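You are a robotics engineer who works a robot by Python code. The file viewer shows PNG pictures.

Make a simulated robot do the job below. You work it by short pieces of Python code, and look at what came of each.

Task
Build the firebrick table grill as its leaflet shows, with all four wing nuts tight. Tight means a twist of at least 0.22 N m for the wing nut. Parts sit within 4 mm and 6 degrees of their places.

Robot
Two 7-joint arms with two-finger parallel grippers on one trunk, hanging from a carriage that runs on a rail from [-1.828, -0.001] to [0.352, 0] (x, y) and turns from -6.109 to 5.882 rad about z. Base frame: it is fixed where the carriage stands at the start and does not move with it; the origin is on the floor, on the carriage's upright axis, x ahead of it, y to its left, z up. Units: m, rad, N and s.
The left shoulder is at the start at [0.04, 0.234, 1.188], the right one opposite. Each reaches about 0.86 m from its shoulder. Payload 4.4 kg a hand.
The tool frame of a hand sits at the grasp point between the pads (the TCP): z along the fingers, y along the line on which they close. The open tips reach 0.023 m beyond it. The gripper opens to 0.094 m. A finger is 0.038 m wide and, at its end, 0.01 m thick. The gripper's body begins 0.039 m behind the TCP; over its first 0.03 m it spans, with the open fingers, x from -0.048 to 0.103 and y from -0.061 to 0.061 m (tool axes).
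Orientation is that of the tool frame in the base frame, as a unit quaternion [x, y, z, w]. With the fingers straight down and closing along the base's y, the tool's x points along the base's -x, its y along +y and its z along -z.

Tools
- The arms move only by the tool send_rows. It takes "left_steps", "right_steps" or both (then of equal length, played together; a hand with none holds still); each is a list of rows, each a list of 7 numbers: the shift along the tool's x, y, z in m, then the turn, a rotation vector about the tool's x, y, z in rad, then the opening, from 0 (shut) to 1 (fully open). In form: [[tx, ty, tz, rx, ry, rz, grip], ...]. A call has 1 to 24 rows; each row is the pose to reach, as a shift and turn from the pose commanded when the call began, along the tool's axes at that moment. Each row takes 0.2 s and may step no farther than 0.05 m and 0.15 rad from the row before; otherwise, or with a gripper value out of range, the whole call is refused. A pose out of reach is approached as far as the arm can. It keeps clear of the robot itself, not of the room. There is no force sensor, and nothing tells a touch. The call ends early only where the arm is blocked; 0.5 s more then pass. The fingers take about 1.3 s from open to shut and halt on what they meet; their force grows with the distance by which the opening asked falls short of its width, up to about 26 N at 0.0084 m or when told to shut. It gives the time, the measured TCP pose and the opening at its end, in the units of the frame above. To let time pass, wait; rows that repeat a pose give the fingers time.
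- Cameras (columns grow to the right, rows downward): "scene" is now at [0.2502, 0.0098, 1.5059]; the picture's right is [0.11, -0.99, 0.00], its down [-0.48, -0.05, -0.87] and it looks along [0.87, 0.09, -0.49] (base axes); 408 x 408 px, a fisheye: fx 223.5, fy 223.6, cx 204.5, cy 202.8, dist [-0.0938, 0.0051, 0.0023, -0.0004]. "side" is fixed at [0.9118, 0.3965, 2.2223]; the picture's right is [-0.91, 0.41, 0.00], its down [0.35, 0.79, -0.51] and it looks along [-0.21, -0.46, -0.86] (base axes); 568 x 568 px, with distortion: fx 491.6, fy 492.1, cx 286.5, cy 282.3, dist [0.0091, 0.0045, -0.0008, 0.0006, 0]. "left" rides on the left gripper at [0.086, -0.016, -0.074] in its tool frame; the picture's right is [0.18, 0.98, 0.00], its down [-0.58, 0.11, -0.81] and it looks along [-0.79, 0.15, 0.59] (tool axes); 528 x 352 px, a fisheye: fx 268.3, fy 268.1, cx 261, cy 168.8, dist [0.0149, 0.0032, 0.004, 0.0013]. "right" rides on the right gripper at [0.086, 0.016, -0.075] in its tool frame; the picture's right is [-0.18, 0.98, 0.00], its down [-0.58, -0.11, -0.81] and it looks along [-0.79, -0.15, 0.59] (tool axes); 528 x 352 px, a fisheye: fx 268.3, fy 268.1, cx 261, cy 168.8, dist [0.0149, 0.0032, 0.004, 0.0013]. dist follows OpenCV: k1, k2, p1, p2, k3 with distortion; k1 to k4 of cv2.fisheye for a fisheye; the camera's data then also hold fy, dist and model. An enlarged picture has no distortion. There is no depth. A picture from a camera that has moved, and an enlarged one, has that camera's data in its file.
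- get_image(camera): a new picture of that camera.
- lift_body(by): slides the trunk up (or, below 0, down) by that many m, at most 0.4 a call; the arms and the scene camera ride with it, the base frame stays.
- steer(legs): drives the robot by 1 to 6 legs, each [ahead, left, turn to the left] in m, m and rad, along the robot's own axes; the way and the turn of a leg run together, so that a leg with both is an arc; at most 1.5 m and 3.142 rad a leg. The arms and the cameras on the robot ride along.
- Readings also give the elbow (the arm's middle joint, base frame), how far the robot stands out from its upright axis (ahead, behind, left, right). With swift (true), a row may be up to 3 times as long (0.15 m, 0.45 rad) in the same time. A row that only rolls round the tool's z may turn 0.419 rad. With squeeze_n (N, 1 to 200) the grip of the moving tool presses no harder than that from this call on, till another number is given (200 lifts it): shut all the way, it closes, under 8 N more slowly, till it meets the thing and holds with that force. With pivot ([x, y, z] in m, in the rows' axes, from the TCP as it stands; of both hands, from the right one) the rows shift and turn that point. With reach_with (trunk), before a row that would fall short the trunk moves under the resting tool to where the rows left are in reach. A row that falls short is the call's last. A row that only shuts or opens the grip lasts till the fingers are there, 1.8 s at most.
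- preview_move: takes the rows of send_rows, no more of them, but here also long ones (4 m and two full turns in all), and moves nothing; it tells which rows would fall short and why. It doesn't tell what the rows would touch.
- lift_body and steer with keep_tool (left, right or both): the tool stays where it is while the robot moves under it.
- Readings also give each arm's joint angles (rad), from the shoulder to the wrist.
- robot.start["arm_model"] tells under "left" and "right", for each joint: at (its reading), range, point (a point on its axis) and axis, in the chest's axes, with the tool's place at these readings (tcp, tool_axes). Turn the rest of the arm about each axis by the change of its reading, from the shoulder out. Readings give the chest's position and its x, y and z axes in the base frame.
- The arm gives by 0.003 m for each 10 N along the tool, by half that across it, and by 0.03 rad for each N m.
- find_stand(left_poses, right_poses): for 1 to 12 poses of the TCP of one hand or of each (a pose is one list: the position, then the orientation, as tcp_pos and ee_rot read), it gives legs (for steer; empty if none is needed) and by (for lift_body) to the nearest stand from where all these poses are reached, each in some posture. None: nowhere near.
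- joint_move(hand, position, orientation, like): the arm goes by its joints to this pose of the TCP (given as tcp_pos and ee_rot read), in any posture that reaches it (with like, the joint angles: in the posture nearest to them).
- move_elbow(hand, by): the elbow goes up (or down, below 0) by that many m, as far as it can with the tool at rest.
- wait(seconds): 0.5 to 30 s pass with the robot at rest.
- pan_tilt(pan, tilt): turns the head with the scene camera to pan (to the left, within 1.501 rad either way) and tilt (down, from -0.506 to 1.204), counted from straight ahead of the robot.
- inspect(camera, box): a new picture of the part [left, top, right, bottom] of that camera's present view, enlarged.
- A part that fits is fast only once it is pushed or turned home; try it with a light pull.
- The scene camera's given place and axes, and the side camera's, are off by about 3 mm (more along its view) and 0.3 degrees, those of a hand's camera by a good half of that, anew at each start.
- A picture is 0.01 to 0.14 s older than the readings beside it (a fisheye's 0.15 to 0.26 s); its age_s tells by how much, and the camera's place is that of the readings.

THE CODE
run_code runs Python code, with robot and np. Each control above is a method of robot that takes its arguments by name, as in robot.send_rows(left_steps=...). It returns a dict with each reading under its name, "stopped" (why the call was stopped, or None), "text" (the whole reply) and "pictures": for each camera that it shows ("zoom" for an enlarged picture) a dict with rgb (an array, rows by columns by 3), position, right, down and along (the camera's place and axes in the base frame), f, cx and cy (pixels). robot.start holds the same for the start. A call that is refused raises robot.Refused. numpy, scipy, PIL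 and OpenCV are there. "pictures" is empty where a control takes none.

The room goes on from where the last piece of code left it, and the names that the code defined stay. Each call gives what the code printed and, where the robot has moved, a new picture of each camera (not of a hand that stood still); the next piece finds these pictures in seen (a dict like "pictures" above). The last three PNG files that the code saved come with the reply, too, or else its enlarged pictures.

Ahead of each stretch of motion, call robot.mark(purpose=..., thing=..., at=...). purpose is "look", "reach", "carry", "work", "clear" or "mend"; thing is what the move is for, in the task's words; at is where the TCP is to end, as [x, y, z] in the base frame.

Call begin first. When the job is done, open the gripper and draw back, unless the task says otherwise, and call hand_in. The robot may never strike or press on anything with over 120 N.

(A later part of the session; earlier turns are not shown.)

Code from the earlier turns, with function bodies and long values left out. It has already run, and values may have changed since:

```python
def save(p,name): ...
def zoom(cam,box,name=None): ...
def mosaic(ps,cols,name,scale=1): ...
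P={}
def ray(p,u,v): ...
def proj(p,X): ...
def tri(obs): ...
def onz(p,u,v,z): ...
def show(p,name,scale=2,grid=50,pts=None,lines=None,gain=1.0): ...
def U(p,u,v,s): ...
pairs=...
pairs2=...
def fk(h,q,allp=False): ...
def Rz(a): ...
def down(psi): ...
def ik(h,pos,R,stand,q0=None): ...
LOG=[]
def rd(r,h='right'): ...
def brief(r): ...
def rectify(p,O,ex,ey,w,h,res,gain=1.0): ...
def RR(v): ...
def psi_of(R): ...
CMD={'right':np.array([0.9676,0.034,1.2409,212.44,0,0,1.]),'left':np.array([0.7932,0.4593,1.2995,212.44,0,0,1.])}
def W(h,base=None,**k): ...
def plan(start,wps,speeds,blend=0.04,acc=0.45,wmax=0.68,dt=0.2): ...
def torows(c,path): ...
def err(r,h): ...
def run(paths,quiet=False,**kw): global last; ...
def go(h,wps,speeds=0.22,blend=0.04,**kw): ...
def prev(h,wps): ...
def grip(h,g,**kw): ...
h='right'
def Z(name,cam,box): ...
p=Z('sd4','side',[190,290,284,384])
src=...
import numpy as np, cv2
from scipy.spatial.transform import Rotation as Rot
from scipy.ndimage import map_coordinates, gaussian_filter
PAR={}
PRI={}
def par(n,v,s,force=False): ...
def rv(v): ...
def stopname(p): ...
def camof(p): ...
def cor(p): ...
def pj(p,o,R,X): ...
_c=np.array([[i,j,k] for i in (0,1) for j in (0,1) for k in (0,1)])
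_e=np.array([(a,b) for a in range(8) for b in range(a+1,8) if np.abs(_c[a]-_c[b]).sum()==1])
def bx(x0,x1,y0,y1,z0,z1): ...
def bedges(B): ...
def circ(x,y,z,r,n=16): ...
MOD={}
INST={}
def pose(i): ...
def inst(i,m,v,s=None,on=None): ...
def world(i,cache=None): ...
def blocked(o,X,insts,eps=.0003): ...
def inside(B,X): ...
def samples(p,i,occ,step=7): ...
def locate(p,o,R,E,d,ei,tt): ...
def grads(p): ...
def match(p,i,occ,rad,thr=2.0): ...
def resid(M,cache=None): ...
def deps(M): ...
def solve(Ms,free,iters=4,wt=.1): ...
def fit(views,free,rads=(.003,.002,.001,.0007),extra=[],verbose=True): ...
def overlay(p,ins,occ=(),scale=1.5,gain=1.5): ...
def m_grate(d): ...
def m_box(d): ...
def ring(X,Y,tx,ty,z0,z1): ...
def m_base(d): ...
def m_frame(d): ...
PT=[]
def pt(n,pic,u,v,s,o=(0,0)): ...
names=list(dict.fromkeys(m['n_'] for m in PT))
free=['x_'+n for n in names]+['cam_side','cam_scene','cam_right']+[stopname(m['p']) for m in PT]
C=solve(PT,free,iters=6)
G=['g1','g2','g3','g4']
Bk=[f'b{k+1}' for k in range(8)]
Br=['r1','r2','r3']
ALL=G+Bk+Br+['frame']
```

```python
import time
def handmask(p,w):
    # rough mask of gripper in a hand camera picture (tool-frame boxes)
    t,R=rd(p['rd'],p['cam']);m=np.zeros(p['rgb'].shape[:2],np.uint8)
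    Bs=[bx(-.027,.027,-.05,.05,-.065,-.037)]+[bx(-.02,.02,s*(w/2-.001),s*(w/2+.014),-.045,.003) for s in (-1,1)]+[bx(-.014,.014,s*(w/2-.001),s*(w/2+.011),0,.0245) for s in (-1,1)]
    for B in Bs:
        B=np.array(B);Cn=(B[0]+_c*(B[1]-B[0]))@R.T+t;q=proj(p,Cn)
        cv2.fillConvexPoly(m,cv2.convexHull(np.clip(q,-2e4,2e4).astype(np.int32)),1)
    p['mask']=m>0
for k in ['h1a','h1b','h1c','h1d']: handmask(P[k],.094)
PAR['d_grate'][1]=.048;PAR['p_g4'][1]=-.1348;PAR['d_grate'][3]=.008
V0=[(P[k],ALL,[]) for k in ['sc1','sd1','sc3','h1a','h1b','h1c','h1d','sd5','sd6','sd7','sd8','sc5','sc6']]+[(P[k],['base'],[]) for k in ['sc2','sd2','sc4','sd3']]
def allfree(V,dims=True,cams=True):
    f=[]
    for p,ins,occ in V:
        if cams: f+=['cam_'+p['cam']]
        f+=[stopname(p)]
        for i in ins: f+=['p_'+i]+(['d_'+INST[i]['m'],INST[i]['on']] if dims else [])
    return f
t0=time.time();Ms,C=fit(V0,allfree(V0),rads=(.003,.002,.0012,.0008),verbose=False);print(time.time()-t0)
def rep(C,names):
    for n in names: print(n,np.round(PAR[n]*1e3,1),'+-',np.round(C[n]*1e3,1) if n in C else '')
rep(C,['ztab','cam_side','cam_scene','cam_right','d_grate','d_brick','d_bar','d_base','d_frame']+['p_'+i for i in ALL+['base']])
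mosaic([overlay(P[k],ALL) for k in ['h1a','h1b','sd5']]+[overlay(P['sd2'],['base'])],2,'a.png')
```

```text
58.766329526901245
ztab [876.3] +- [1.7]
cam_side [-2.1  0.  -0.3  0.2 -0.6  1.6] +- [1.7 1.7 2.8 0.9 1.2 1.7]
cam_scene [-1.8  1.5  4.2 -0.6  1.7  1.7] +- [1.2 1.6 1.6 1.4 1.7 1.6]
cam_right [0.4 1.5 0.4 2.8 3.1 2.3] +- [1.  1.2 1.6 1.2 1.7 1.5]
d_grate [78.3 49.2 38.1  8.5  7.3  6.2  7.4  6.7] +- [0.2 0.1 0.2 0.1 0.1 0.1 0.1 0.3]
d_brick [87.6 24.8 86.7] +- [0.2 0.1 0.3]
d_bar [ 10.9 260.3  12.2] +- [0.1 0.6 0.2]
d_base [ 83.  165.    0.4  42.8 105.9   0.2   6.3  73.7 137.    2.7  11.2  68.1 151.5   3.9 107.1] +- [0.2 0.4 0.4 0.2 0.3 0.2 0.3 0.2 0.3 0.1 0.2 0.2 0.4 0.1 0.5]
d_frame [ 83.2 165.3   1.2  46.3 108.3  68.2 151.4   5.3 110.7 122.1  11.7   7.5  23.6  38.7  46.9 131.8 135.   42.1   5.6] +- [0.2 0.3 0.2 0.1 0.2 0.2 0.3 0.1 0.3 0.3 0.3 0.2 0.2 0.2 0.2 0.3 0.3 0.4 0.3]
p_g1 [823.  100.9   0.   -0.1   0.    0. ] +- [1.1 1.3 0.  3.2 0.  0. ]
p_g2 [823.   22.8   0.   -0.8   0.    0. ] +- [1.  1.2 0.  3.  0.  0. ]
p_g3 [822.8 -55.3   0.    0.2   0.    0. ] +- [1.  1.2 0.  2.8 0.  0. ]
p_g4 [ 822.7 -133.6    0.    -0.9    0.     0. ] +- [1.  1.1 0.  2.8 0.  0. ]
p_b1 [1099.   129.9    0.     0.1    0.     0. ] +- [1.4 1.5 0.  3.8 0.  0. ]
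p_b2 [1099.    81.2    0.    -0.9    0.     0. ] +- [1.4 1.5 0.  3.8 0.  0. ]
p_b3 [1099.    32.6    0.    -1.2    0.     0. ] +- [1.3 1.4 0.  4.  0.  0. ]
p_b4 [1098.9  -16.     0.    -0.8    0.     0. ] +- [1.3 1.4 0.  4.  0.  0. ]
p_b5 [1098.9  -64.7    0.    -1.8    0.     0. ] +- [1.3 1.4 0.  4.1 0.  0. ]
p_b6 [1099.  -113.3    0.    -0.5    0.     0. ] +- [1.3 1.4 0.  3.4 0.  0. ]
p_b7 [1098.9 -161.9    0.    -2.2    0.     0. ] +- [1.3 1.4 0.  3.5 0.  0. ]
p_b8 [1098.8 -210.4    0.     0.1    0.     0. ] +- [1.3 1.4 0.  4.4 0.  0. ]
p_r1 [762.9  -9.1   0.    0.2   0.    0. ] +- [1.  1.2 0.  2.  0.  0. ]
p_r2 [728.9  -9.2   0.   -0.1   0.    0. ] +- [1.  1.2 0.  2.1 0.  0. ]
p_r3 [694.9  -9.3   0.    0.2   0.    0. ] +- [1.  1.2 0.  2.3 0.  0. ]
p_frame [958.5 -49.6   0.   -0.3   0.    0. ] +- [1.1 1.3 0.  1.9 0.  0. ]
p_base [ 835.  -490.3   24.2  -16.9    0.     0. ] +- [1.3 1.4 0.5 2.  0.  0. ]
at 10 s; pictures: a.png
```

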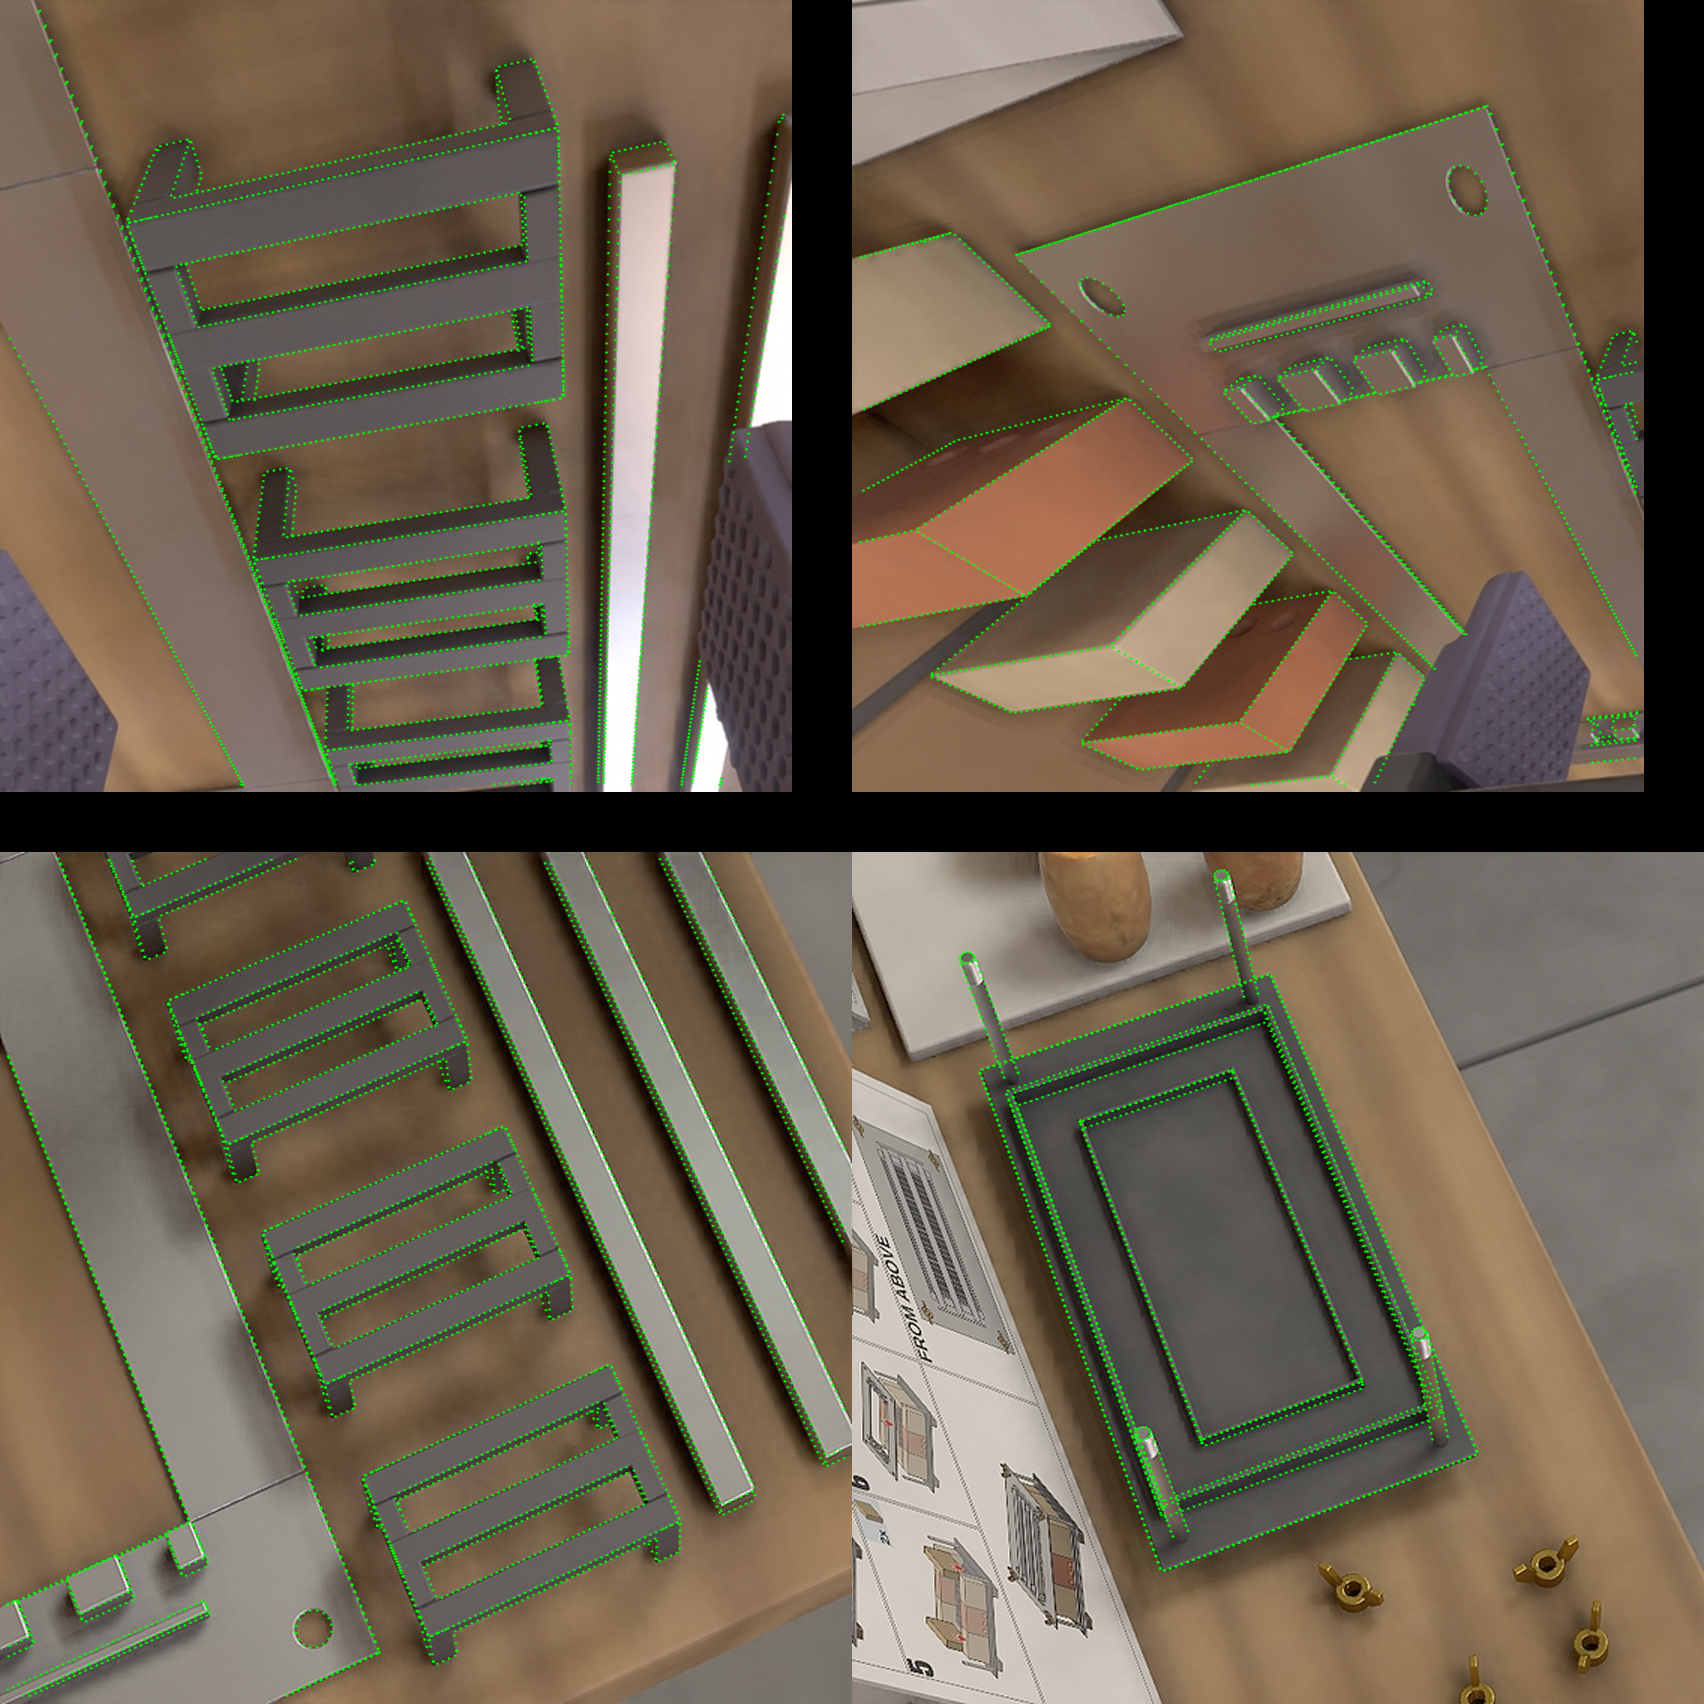

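```python
import os; print(os.cpu_count())
def bias(h):
    e=err(last,h);return np.r_[e[0]/1000,e[1][2],e[1][0],e[1][1],0]
def A(h,base=None,**k):
    # waypoint given in measured coordinates
    b=BIAS[h];return W(h,(CMD[h] if base is None else base)+b,**k)-b
BIAS={'right':bias('right'),'left':np.zeros(7)};print(BIAS)
robot.mark(purpose='reach',thing='grate',at=[0.8227,-0.1336,0.920])
r=go(h,[A(h,p=[.8227,-.1336,.97],psi=270,tx=0,ty=0),A(h,p=[.8227,-.1336,.920],psi=270,tx=0,ty=0)],[.15,.12])
r=grip(h,0.0)
Z('h2a','right',[150,20,380,250]);Z('sd9','side',[195,305,289,399])
mosaic([show(P['h2a'],None,1.5,gain=1.5),show(P['sd9'],None,1.4,gain=1.5)],2,'a.png')
```

```text
2
{'right': array([ 0.    ,  0.0017, -0.0021, -0.3242, -0.1621,  0.    ,  0.    ]), 'left': array([0., 0., 0., 0., 0., 0., 0.])}
t=11.4 n=6 right cmd [  0.8227  -0.1353   0.9221 270.3242   0.1621  -0.       1.    ] err mm [ 0.7 -3.4  0.2] deg [-0.16 -0.    0.  ] w 0.0937 q [1.059, 1.391, -1.58, 2.251, 1.162, -1.241, -0.08] el [0.7699, -0.4377, 1.2032] chest 1.2501
t=12.6 n=1 right cmd [  0.8227  -0.1353   0.9221 270.3242   0.1621  -0.       0.    ] err mm [ 0.6 -3.4  0. ] deg [-0.24 -0.08 -0.  ] w 0.079 q [1.059, 1.391, -1.58, 2.251, 1.161, -1.239, -0.08] el [0.7699, -0.4377, 1.2032] chest 1.2501
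at 13 s; pictures: scene, right, side, a.png
```

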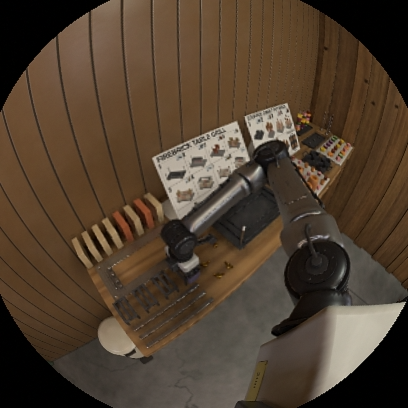

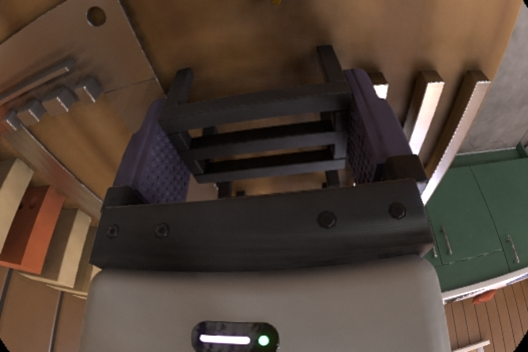

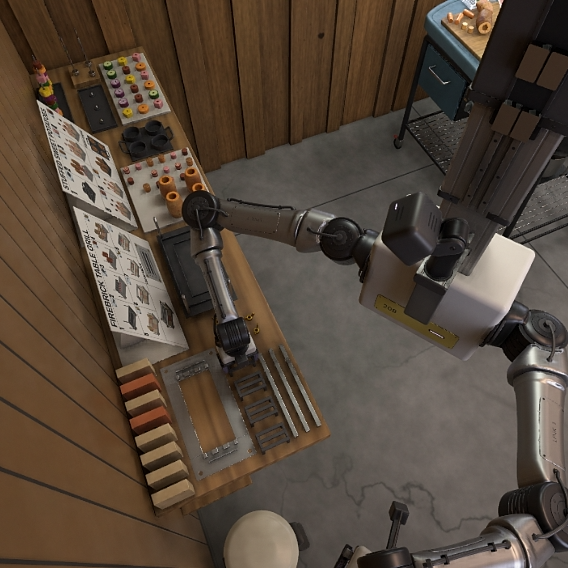

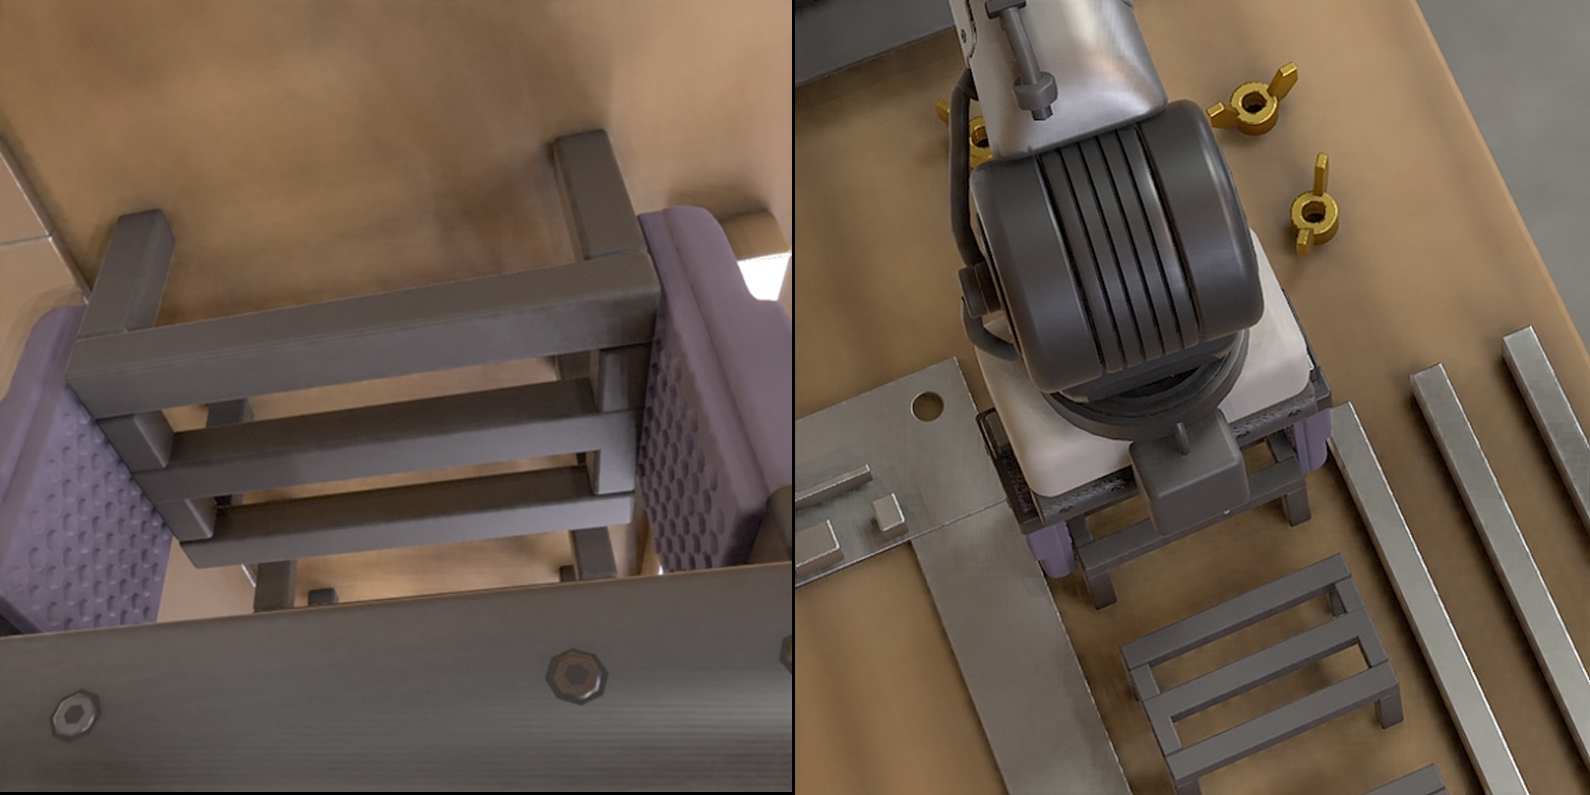

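```python
def fkw(r,h):
    a,b=fk(h,r[h+'_joint angles']);Rc=np.array(r['chest axes']).T;return Rc@a+r['chest position'],Rc@b
for r in LOG:
    a,b=fkw(r,'right');p,R=rd(r);print(r['clock'],p,(a-p)*1e3,np.degrees(Rot.from_matrix(b@R.T).as_rotvec()))
print(LOG[-2]['text'])
Z('h2b','right',[20,-40,220,160]);Z('h2c','right',[330,20,500,190])
for k in ['h2a','h2b','h2c']: handmask(P[k],.079);P[k]['name']=k
inst('H1','grate',[.8233,-.1336,0,0,0,0],[.003,.003,.0005,.02,.005,.005],on='ztab')
V1=[(P[k],['H1','frame','r1','r2','r3'],[]) for k in ['h2a','h2b','h2c']]
Ms1,C=fit(V1,['p_H1',stopname(P['h2a'])],rads=(.002,.001,.0006))
rep(C,['p_H1',stopname(P['h2a'])])
mosaic([overlay(P[k],['H1','frame','r1','r2','r3']) for k in ['h2a','h2b']],2,'a.png')
```

```text
1.3 [ 0.5402 -0.3028  1.2393] [ 2.5346 -1.8705  0.5815] [-0.0586  0.0115 -0.0082]
5.2 [0.9677 0.0337 1.241 ] [-0.4721 -0.4286 -0.8343] [ 0.0458 -0.0148 -0.0348]
7.2 [0.9675 0.0342 1.2408] [-0.5141 -0.5187 -0.7255] [ 0.0908 -0.1174 -0.1162]
9.7 [ 0.821  -0.1303  1.0179] [-0.2561 -0.4466  1.4505] [ 0.1067 -0.0448  0.1728]
11.4 [ 0.8234 -0.1387  0.9223] [ 0.0836  1.8074 -0.1022] [-0.1076  0.034  -0.0567]
12.6 [ 0.8233 -0.1387  0.9221] [0.3608 2.119  0.0975] [ 0.0835  0.0526 -0.0381]
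clock: 11.4
left_tcp_pos: [0.793, 0.4594, 1.2997]
left_ee_rot: [-0.279, 0.96, 0.0, 0.001]
left_width: 0.094
left_joint angles: [1.751, 0.353, -1.225, 1.117, 1.548, -2.009, 0.789]
left_elbow: [0.5006, 0.4965, 1.3215]
right_tcp_pos: [0.8234, -0.1387, 0.9223]
right_ee_rot: [0.709, -0.705, 0.0, 0.0]
right_width: 0.0937
right_joint angles: [1.059, 1.391, -1.58, 2.251, 1.162, -1.241, -0.08]
right_elbow: [0.7699, -0.4377, 1.2032]
right joints allow a turn about the tool's z of: [2.967, -2.967]
trunk travel left (down, up): [-0.387, 0.383]
robot x, y, heading: [0.3458, 0.0005, 0.566]
stands out: [0.679, 0.094, 0.418, 0.668]
chest position: [0.3465, -0.0001, 1.2501]
chest axes: [[0.8442, 0.536, 0.0], [-0.536, 0.8442, 0.0], [0.0, 0.0, 1.0]]
head pan, tilt: [-1.3, 0.801]
Traceback (most recent call last):
  File "code17", line 7, in <module>
    Z('h2b','right',[20,-40,220,160]);Z('h2c','right',[330,20,500,190])
    ~^^^^^^^^^^^^^^^^^^^^^^^^^^^^^^^^
  File "code12", line 3, in Z
    p=zoom(cam,box);p['cam']=cam;p['rd']=LOG[-1];P[name]=p;return p
  File "code2", line 3, in zoom
    r=robot.inspect(camera=cam,box=box)
Refused: -40 is not a number from 0 to 352
at 13 s; pictures: none, as the robot has not moved
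```

```python
Z('h2b','right',[20,0,220,160]);Z('h2c','right',[330,20,500,190])
for k in ['h2a','h2b','h2c']: handmask(P[k],.079);P[k]['name']=k
inst('H1','grate',[.8233,-.1336,0,0,0,0],[.003,.003,.0005,.02,.005,.005],on='ztab')
V1=[(P[k],['H1','frame','r1','r2','r3'],[]) for k in ['h2a','h2b','h2c']]
Ms1,C=fit(V1,['p_H1',stopname(P['h2a'])],rads=(.002,.001,.0006))
rep(C,['p_H1',stopname(P['h2a'])])
mosaic([overlay(P[k],['H1','frame','r1','r2','r3']) for k in ['h2a','h2b']],2,'a.png')
```

```text
h2a:H1 199/517 0.9; h2a:frame 13/34 0.4; h2a:r1 8/18 1.7; h2b:H1 24/101 0.7; h2b:frame 219/531 0.4; h2c:H1 22/45 0.4; h2c:r1 8/17 1.2; h2c:r2 12/48 0.8; h2c:r3 20/93 0.8;
p_H1 [ 823.3 -135.4   -1.1   15.2    0.1    0.7] +- [0.2 0.3 0.3 6.3 3.8 4.4]
st_right_0.8083_-0.2226_0.9961 [-0.1 -0.5 -0.3  0.6 -0.6  0.7] +- [0.2 0.2 0.1 0.9 0.7 0.8]
at 13 s; pictures: a.png
```

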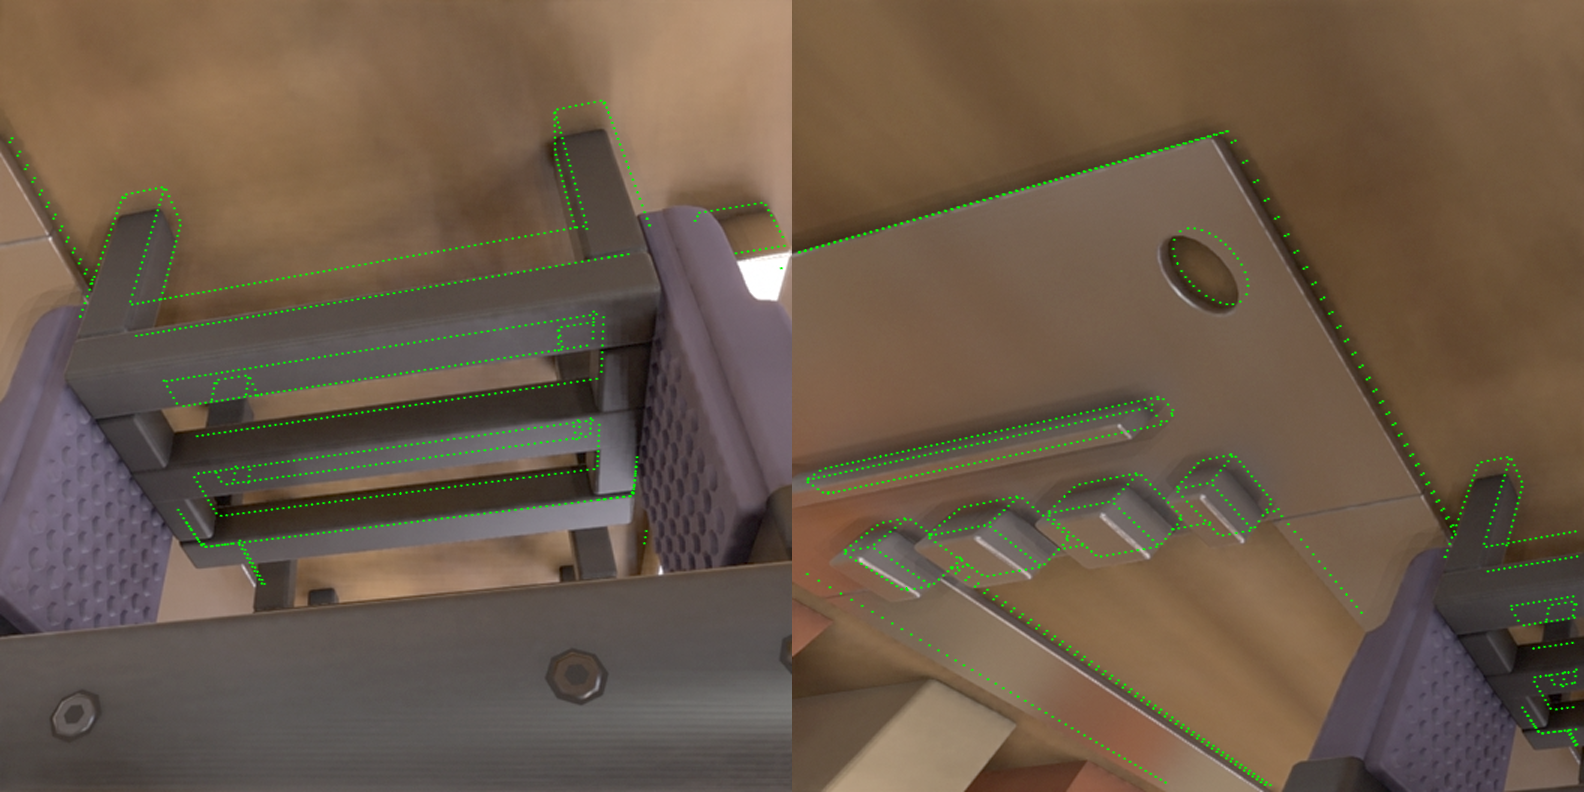

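```python
for i in range(3):
    r=robot.get_image(camera='right');p=r['pictures']['right'];print(p['position'],p['right'],p['down'],p['along'],p['age_s'],r.get('right_tcp_pos'))
print(r['text'],r.keys())
def camtool(p,r,h='right'):
    t,R=rd(r,h);Rc=np.stack([p['right'],p['down'],p['along']],1);return R.T@(p['position']-t),R.T@Rc
for p,r in [(robot.start['pictures']['right'],robot.start),(P['h1a'],P['h1a']['rd']),(P['h2a'],P['h2a']['rd']),(seen['right'],LOG[-1])]:
    a,b=camtool(p,r);print(a,np.degrees(Rot.from_matrix(b).as_rotvec()))
for r in LOG:
    if 'right' in r['pictures']:
        a,b=camtool(r['pictures']['right'],r);print(r['clock'],a,np.degrees(Rot.from_matrix(b).as_rotvec()))
```

```text
[ 0.8083 -0.2226  0.9961] [-0.9838  0.1794 -0.0008] [0.1058 0.5837 0.8051] [ 0.1449  0.7919 -0.5932] 0.228 None
[ 0.8083 -0.2226  0.9961] [-0.9838  0.1794 -0.0008] [0.1058 0.5837 0.8051] [ 0.1449  0.7919 -0.5932] 0.228 None
[ 0.8083 -0.2226  0.9961] [-0.9838  0.1794 -0.0008] [0.1058 0.5837 0.8051] [ 0.1449  0.7919 -0.5932] 0.228 None
taken dict_keys(['stopped', 'text', 'taken', 'pictures'])
[ 0.0866  0.0158 -0.0739] [-38.5781 -46.7022  92.2136]
[ 0.0874  0.0158 -0.0752] [-38.9926 -46.819   92.1769]
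[ 0.0839  0.0154 -0.0739] [-38.8109 -46.7172  92.4032]
[ 0.0839  0.0154 -0.0739] [-38.8109 -46.7172  92.4032]
at 13 s; pictures: none, as the robot has not moved
```

```python
s2=stopname(P['h2a']);par(s2,np.zeros(6),[.003]*3+[.01]*3,True)
def kp(pic,i,loc,u,v,s,o=(0,0),sig=1.):
    f=lambda:(lambda tR:tR[1]@np.array(loc(PAR['d_'+INST[i]['m']]))+tR[0])(pose(i))
    return dict(p=P[pic],pt=f,q=np.array(U(None,u-o[0],v-o[1],s)[1:]),sig=sig,deps=['p_'+i,INST[i]['on']])
inst('H1','grate',[.8233,-.1336,0,0,0,0],[.002,.0005,.0002,.005,.002,.002],on='ztab')
E1=[kp('h2b','frame',lambda d:[-d[0],-d[1],d[2]],1216,139,1.5,(792,0)),kp('h2b','frame',lambda d:[-d[5],-d[6],d[2]],1199,273,1.5,(792,0)),
kp('h2b','frame',lambda d:[-d[3],-d[4],d[2]],1272,522,1.5,(792,0)),kp('h2b','b8',lambda d:[-d[0]/2,d[1]/2,0],1017,723,1.5,(792,0))]
E1+=[kp('h2a','H1',lambda d,a=a,b=b:[a*d[0]/2,b*d[1]/2,d[2]],u,v,1.5,sig=2.) for a,b,u,v in [(1,-1,66,381),(-1,-1,658,288),(-1,1,630,521),(1,1,194,569)]]
C=solve(E1,[s2,'p_H1']);rep(C,[s2,'p_H1']);print([np.round(resid(m),1) for m in E1])
V1=[(P[k],['H1','frame','r1','r2','r3','b8'],[]) for k in ['h2a','h2b','h2c']]
Ms1,C=fit(V1,['p_H1',s2],rads=(.001,.0006,.0005));rep(C,[s2,'p_H1'])
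for k in ['h1a','h2a']:
    o,R=camof(P[k]);print(k,'fit-given',(o-P[k]['position'])*1e3,'tool',camtool(cor(P[k]),P[k]['rd'])[0],np.degrees(Rot.from_matrix(camtool(cor(P[k]),P[k]['rd'])[1]).as_rotvec()))
mosaic([overlay(P[k],['H1','frame','r1','r2','r3','b8']) for k in ['h2a','h2b']],2,'a.png')
```

```text
st_right_0.8083_-0.2226_0.9961 [-1.  -3.2  1.4 -1.1  3.5  6.8] +- [1.  0.9 0.5 6.2 5.2 4.4]
p_H1 [ 824.4 -133.4    0.     0.6   -0.4   -0.1] +- [0.5 0.4 0.2 4.3 2.  2. ]
[array([-0.8, -0.5]), array([1.6, 2. ]), array([-0.6, -1.1]), array([-332.7, -172.7]), array([-0.5, -1. ]), array([ 0.2, -0.2]), array([-0.4,  0.5]), array([1. , 0.7])]
h2a:H1 377/500 0.4; h2a:frame 22/26 0.7; h2a:r1 11/14 1.1; h2b:H1 65/91 0.5; h2b:frame 386/523 0.4; h2c:H1 34/42 0.3; h2c:r1 9/14 1.2; h2c:r2 44/49 0.6; h2c:r3 82/96 0.3;
st_right_0.8083_-0.2226_0.9961 [-0.6 -3.3  1.6 -2.5  2.3  6.2] +- [0.3 0.3 0.1 1.9 1.  0.7]
p_H1 [ 824.1 -133.5    0.1   -2.     0.2    0.6] +- [0.2 0.2 0.1 2.9 1.8 1.8]
h1a fit-given [-0.1889  1.262   1.0343] tool [ 0.0861  0.016  -0.0762] [-39.0912 -46.4875  92.2732]
h2a fit-given [ 0.3144  0.4626 -2.6136] tool [ 0.0835  0.0151 -0.0713] [-39.2789 -46.3662  92.7059]
at 13 s; pictures: a.png
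```

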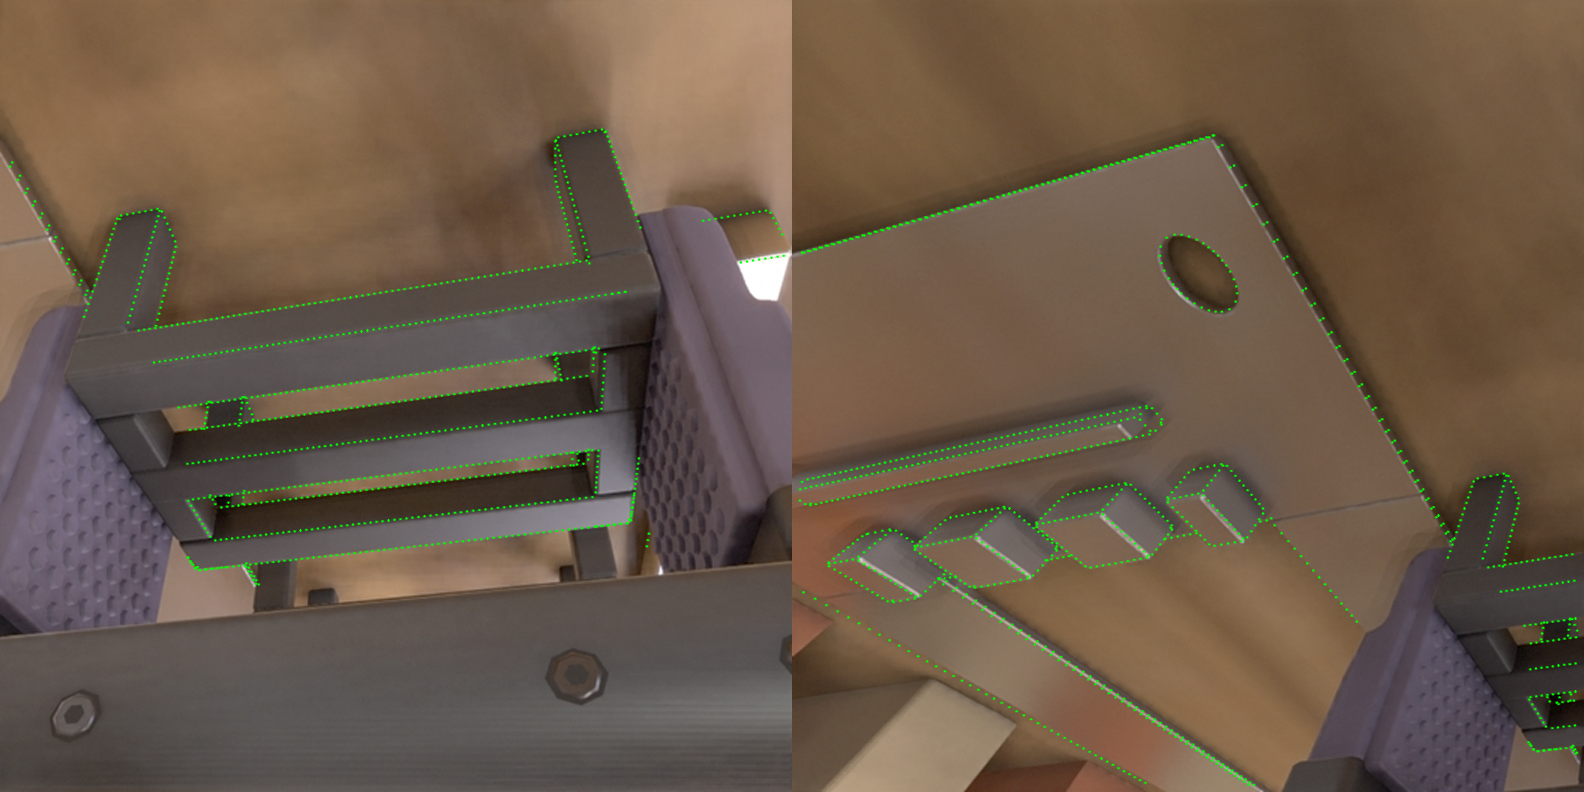

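```python
s1=stopname(P['h1a'])
PRI[s1]=(np.zeros(6),np.array([.003]*3+[.005]*3));PRI[s2]=(np.zeros(6),np.array([.0007]*3+[.003]*3))
def fixdim(n,idx,val):
    for i,v in zip(idx,val): PAR[n][i]=v;PRI[n][0][i]=v;PRI[n][1][i]=1e-5
fixdim('d_base',[2,5],[.002,.002]);PAR['d_base'][3:5]+=.001
VA=V0+V1
t0=time.time();Ms,C=fit(VA,allfree(VA),rads=(.001,.0008),verbose=False);print(time.time()-t0)
rep(C,['ztab','cam_side','cam_scene','cam_right',s1,s2,'d_grate','d_brick','d_bar','d_base','d_frame']+['p_'+i for i in ['H1','g1','g2','g3','g4','b1','b8','r1','frame','base']])
```

```text
11.501248598098755
ztab [879.] +- [1.6]
cam_side [-1.  -1.5 -1.3  0.1 -1.6  0.6] +- [1.6 1.5 2.8 0.9 1.2 1.7]
cam_scene [-1.4  0.6  2.6  0.4  1.   0.9] +- [1.1 1.5 1.6 1.3 1.7 1.6]
cam_right [0.4 0.2 0.4 0.3 2.5 2.7] +- [1.  1.3 1.2 2.1 2.2 2.1]
st_right_0.8047_-0.2174_1.0933 [-0.   3.4 -1.6  2.9  2.3 -0.6] +- [0.7 0.7 0.7 2.2 2.2 2.1]
st_right_0.8083_-0.2226_0.9961 [ 0.1 -0.2  0.1 -0.7  1.7  3. ] +- [0.6 0.7 0.7 2.2 2.1 2.1]
d_grate [78.2 49.1 38.   8.5  7.3  6.2  7.4  6.7] +- [0.2 0.1 0.2 0.1 0.1 0.1 0.1 0.2]
d_brick [87.6 24.8 86.5] +- [0.2 0.1 0.3]
d_bar [ 11.  260.3  11.8] +- [0.1 0.6 0.2]
d_base [ 82.9 164.7   2.   43.6 106.5   2.    7.2  73.8 136.8   2.8  10.6  68.  151.3   3.8 106.7] +- [0.2 0.4 0.  0.1 0.3 0.  0.3 0.2 0.3 0.1 0.2 0.2 0.4 0.1 0.5]
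d_frame [ 83.2 165.2   1.   46.2 108.3  68.2 151.3   5.3 110.5 121.9  11.7   7.5  23.6  38.7  46.9 131.8 135.   42.    5.9] +- [0.2 0.3 0.1 0.1 0.2 0.2 0.3 0.1 0.3 0.3 0.2 0.1 0.2 0.2 0.2 0.3 0.3 0.3 0.3]
p_H1 [ 823.7 -133.6    0.     0.3    0.3    0.4] +- [0.9 0.5 0.2 3.2 1.8 1.8]
p_g1 [822.6 100.7   0.    1.    0.    0. ] +- [1.  0.7 0.  3.2 0.  0. ]
p_g2 [822.6  22.7   0.    0.3   0.    0. ] +- [0.9 0.6 0.  2.9 0.  0. ]
p_g3 [822.6 -55.4   0.    1.5   0.    0. ] +- [0.9 0.5 0.  2.7 0.  0. ]
p_g4 [ 822.6 -133.6    0.     0.2    0.     0. ] +- [0.9 0.5 0.  2.7 0.  0. ]
p_b1 [1098.3  130.     0.     1.3    0.     0. ] +- [1.3 0.9 0.  3.8 0.  0. ]
p_b8 [1098.6 -210.     0.     0.8    0.     0. ] +- [1.2 0.8 0.  4.4 0.  0. ]
p_r1 [762.7  -9.4   0.    1.4   0.    0. ] +- [0.9 0.6 0.  2.  0.  0. ]
p_frame [958.2 -49.5   0.    1.    0.    0. ] +- [1.  0.6 0.  1.9 0.  0. ]
p_base [ 835.  -489.8   25.1  -15.3    0.     0. ] +- [1.2 0.9 0.5 2.  0.  0. ]
at 13 s; pictures: none, as the robot has not moved
```

```python
def inbase(x,y,z=0):
    t,R=pose('base');return t+R@np.array([x,y,z])
def byaw(): return np.degrees(PAR['p_base'][3])
def rel_cam(i,p):
    o,Rc=camof(p);t,R=pose(i);return Rc.T@(t-o),Rc.T@R
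BIAS['right']=np.array([0,0,0,-.3,-.16,0,0])
def rel_cmd(i,h='right'):
    v=CMD[h]+BIAS[h];t,R=pose(i);return RR(v).T@(t-v[:3]),RR(v).T@R
HC=rel_cam('H1',P['h2a']);HT=rel_cmd('H1');print(HT[0])
def tcp_for(pos,psi,HT): return np.array(pos)-down(psi)@HT[0]
psi=270+byaw();tg=tcp_for(inbase(0,-.0768,0),psi,HT);print(tg)
robot.mark(purpose='carry',thing='grate',at=list(map(float,tg)))
c=CMD[h]
r=go(h,[A(h,z=1.05),A(h,p=[tg[0],tg[1],1.05],psi=psi),A(h,p=tg+[0,0,.017],psi=psi)],[.2,.24,.15],blend=[.07,.06])
a=zoom('right',[150,0,380,230]);r=robot.wait(seconds=0.5);LOG.append(r);last=r
Z('h3a','right',[150,0,380,230]);print(np.abs(a['rgb'].astype(float)-P['h3a']['rgb']).mean(),a['position'],P['h3a']['position'],fkw(r,h)[0],rd(r)[0])
Z('h3b','right',[0,0,220,200]);Z('h3c','right',[310,0,528,200])
mosaic([show(q,None,1.5,gain=1.5) for q in [a,P['h3a'],P['h3b'],P['h3c']]],2,'a.png')
```

```text
[-0.0017 -0.001   0.0431]
[ 0.8328 -0.5682  0.9471]
t=16.2 n=16 right cmd [  0.8328  -0.5682   0.9641 269.4225   0.1621  -0.       0.    ] err mm [-0.9  0.   2. ] deg [-0.16 -0.32  0.09] w 0.079 q [1.395, 2.129, -1.89, 1.639, 1.642, -1.093, -1.52] el [0.5399, -0.55, 1.2745] chest 1.2516
5.192293436256504 [ 0.8142 -0.6549  1.0388] [ 0.8142 -0.6546  1.039 ] [ 0.8325 -0.5688  0.9644] [ 0.832  -0.5679  0.9663]
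at 17 s; pictures: scene, right, side, a.png
```

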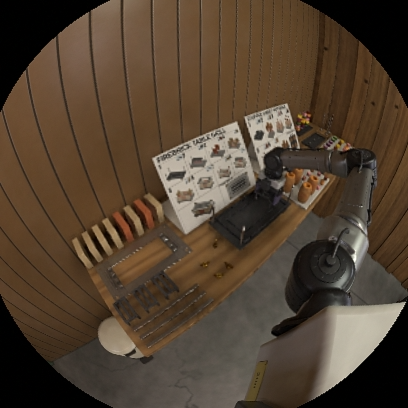

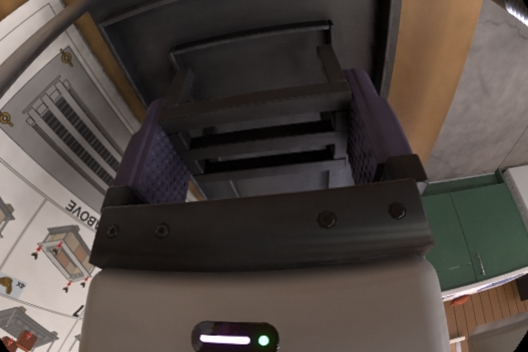

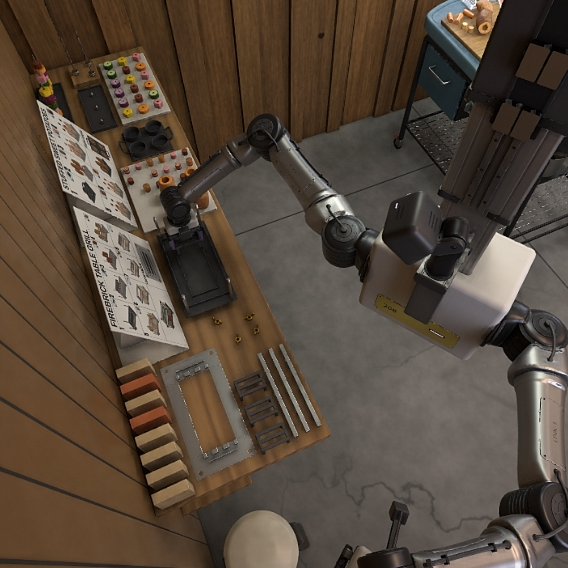

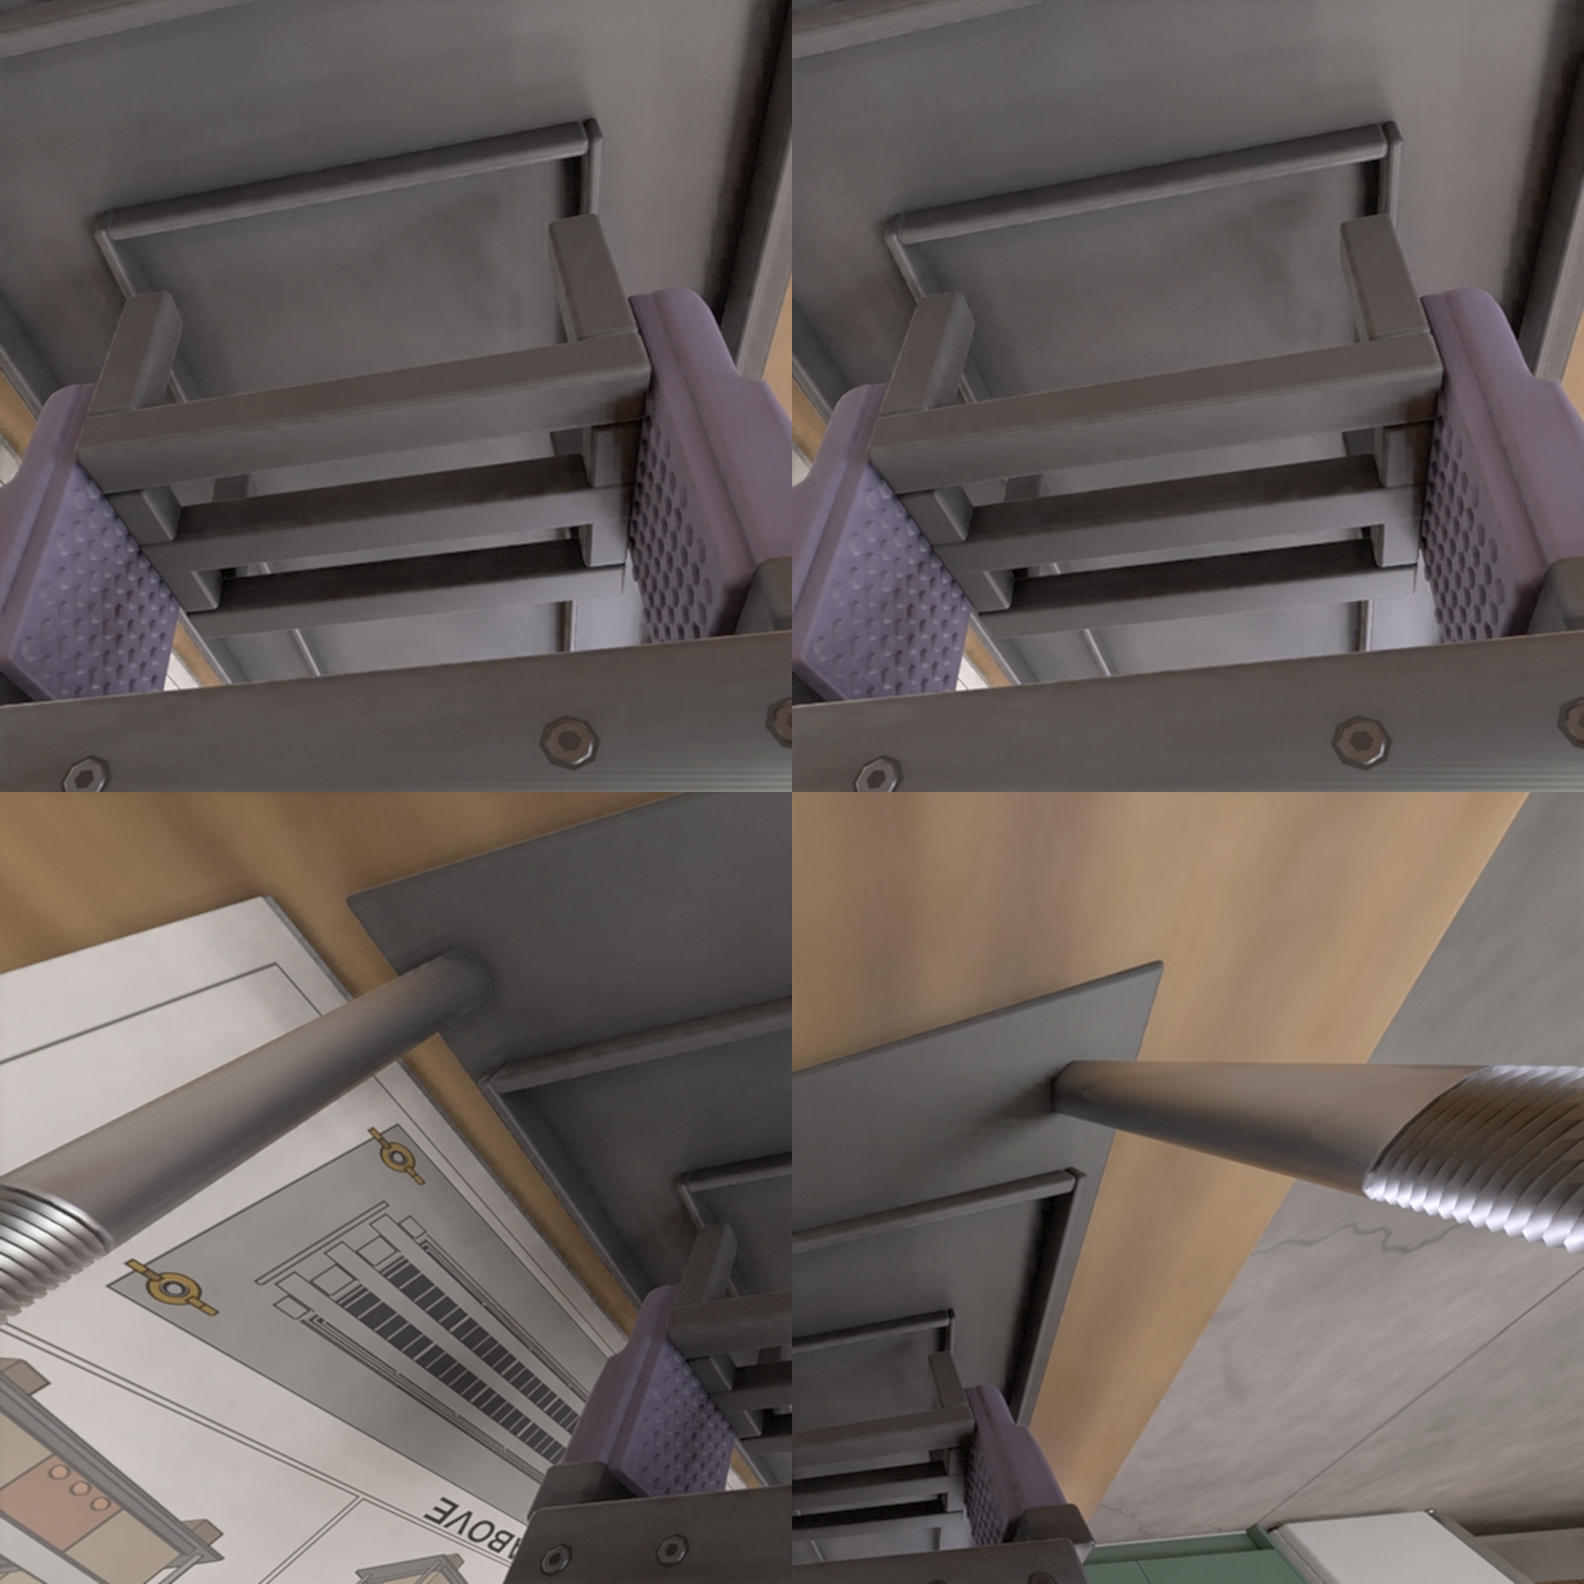

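```python
def Z(name,cam,box):
    p=zoom(cam,box);p['cam']=cam;p['rd']=LOG[-1];p['name']=name;P[name]=p
    if cam in('left','right'):
        handmask(p,LOG[-1][cam+'_width'])
    return p
def handmask(p,w):
    Rc=np.stack([p['right'],p['down'],p['along']],1);h=p['cam'];R=Rc@MNT[h][1].T;t=p['position']-R@MNT[h][0]
    m=np.zeros(p['rgb'].shape[:2],np.uint8)
    Bs=[bx(-.027,.027,-.05,.05,-.065,-.0395)]+[bx(-.019,.019,s*(w/2+.0005),s*(w/2+.014),-.045,.0) for s in (-1,1)]+[bx(-.0125,.0125,s*(w/2+.0005),s*(w/2+.011),0,.024) for s in (-1,1)]
    for B in Bs:
        B=np.array(B);q=proj(p,(B[0]+_c*(B[1]-B[0]))@R.T+t)
        cv2.fillConvexPoly(m,cv2.convexHull(np.clip(q,-2e4,2e4).astype(np.int32)),1)
    p['mask']=m>0
MNT={'right':(np.array([.0860,.0158,-.0745]),Rot.from_rotvec(np.radians([-38.7,-46.72,92.25])).as_matrix())}
MNT['left']=(np.array([.086,-.0158,-.0742]),camtool(robot.start['pictures']['left'],robot.start,'left')[1])
for k in ['h3a','h3b','h3c']: handmask(P[k],.079)
def hold_inst(n,m,HC,p,s=(.0005,.0005,.0005,.005,.01,.01)):
    o,Rc=camof(p);t=o+Rc@HC[0];R=Rc@HC[1];yaw=np.arctan2(R[1,0],R[0,0]);tl=Rot.from_matrix(R@rv([0,0,yaw]).T).as_rotvec()
    inst(n,m,[*t,yaw,tl[0],tl[1]],s)
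s3=stopname(P['h3a']);PRI[s3]=(np.zeros(6),np.array([.0007]*3+[.003]*3))
hold_inst('H1b','grate',HC,P['h3a'])
Z('sd10','side',[150,225,244,319]);Z('sc7','scene',[205,185,285,265]);Z('hl','right',[0,50,140,210])
E3=[kp('h3b','base',lambda d:[d[0],-d[1],0],347,898,1.5,(0,792),2),kp('h3c','base',lambda d:[-d[0],-d[1],0],1163,961,1.5,(792,792),2),
kp('h3a','base',lambda d:[d[3],-d[4],d[6]],886,232,1.5,(792,0),3),kp('h3a','base',lambda d:[-d[3],-d[4],d[6]],1403,137,1.5,(792,0),3)]
C=solve(E3,[s3]);rep(C,[s3]);print([np.round(resid(m),1) for m in E3])
hold_inst('H1b','grate',HC,P['h3a'])
mosaic([overlay(P[k],['base','H1b'],gain=2) for k in ['h3a','h3b','h3c']]+[overlay(P['sd10'],['base','H1b'],scale=1.39,gain=2)],2,'a.png')
show(P['hl'],'b.png',2.5)
```

```text
st_right_0.8142_-0.6546_1.0390 [-0.7  0.4 -0.4  0.2 -1.2 -2.2] +- [0.5 0.4 0.4 2.6 2.1 2.4]
[array([-0.9,  0.8]), array([0.4, 0. ]), array([ 0.1, -0.1]), array([-0.6, -0.3])]
at 17 s; pictures: a.png, b.png
```

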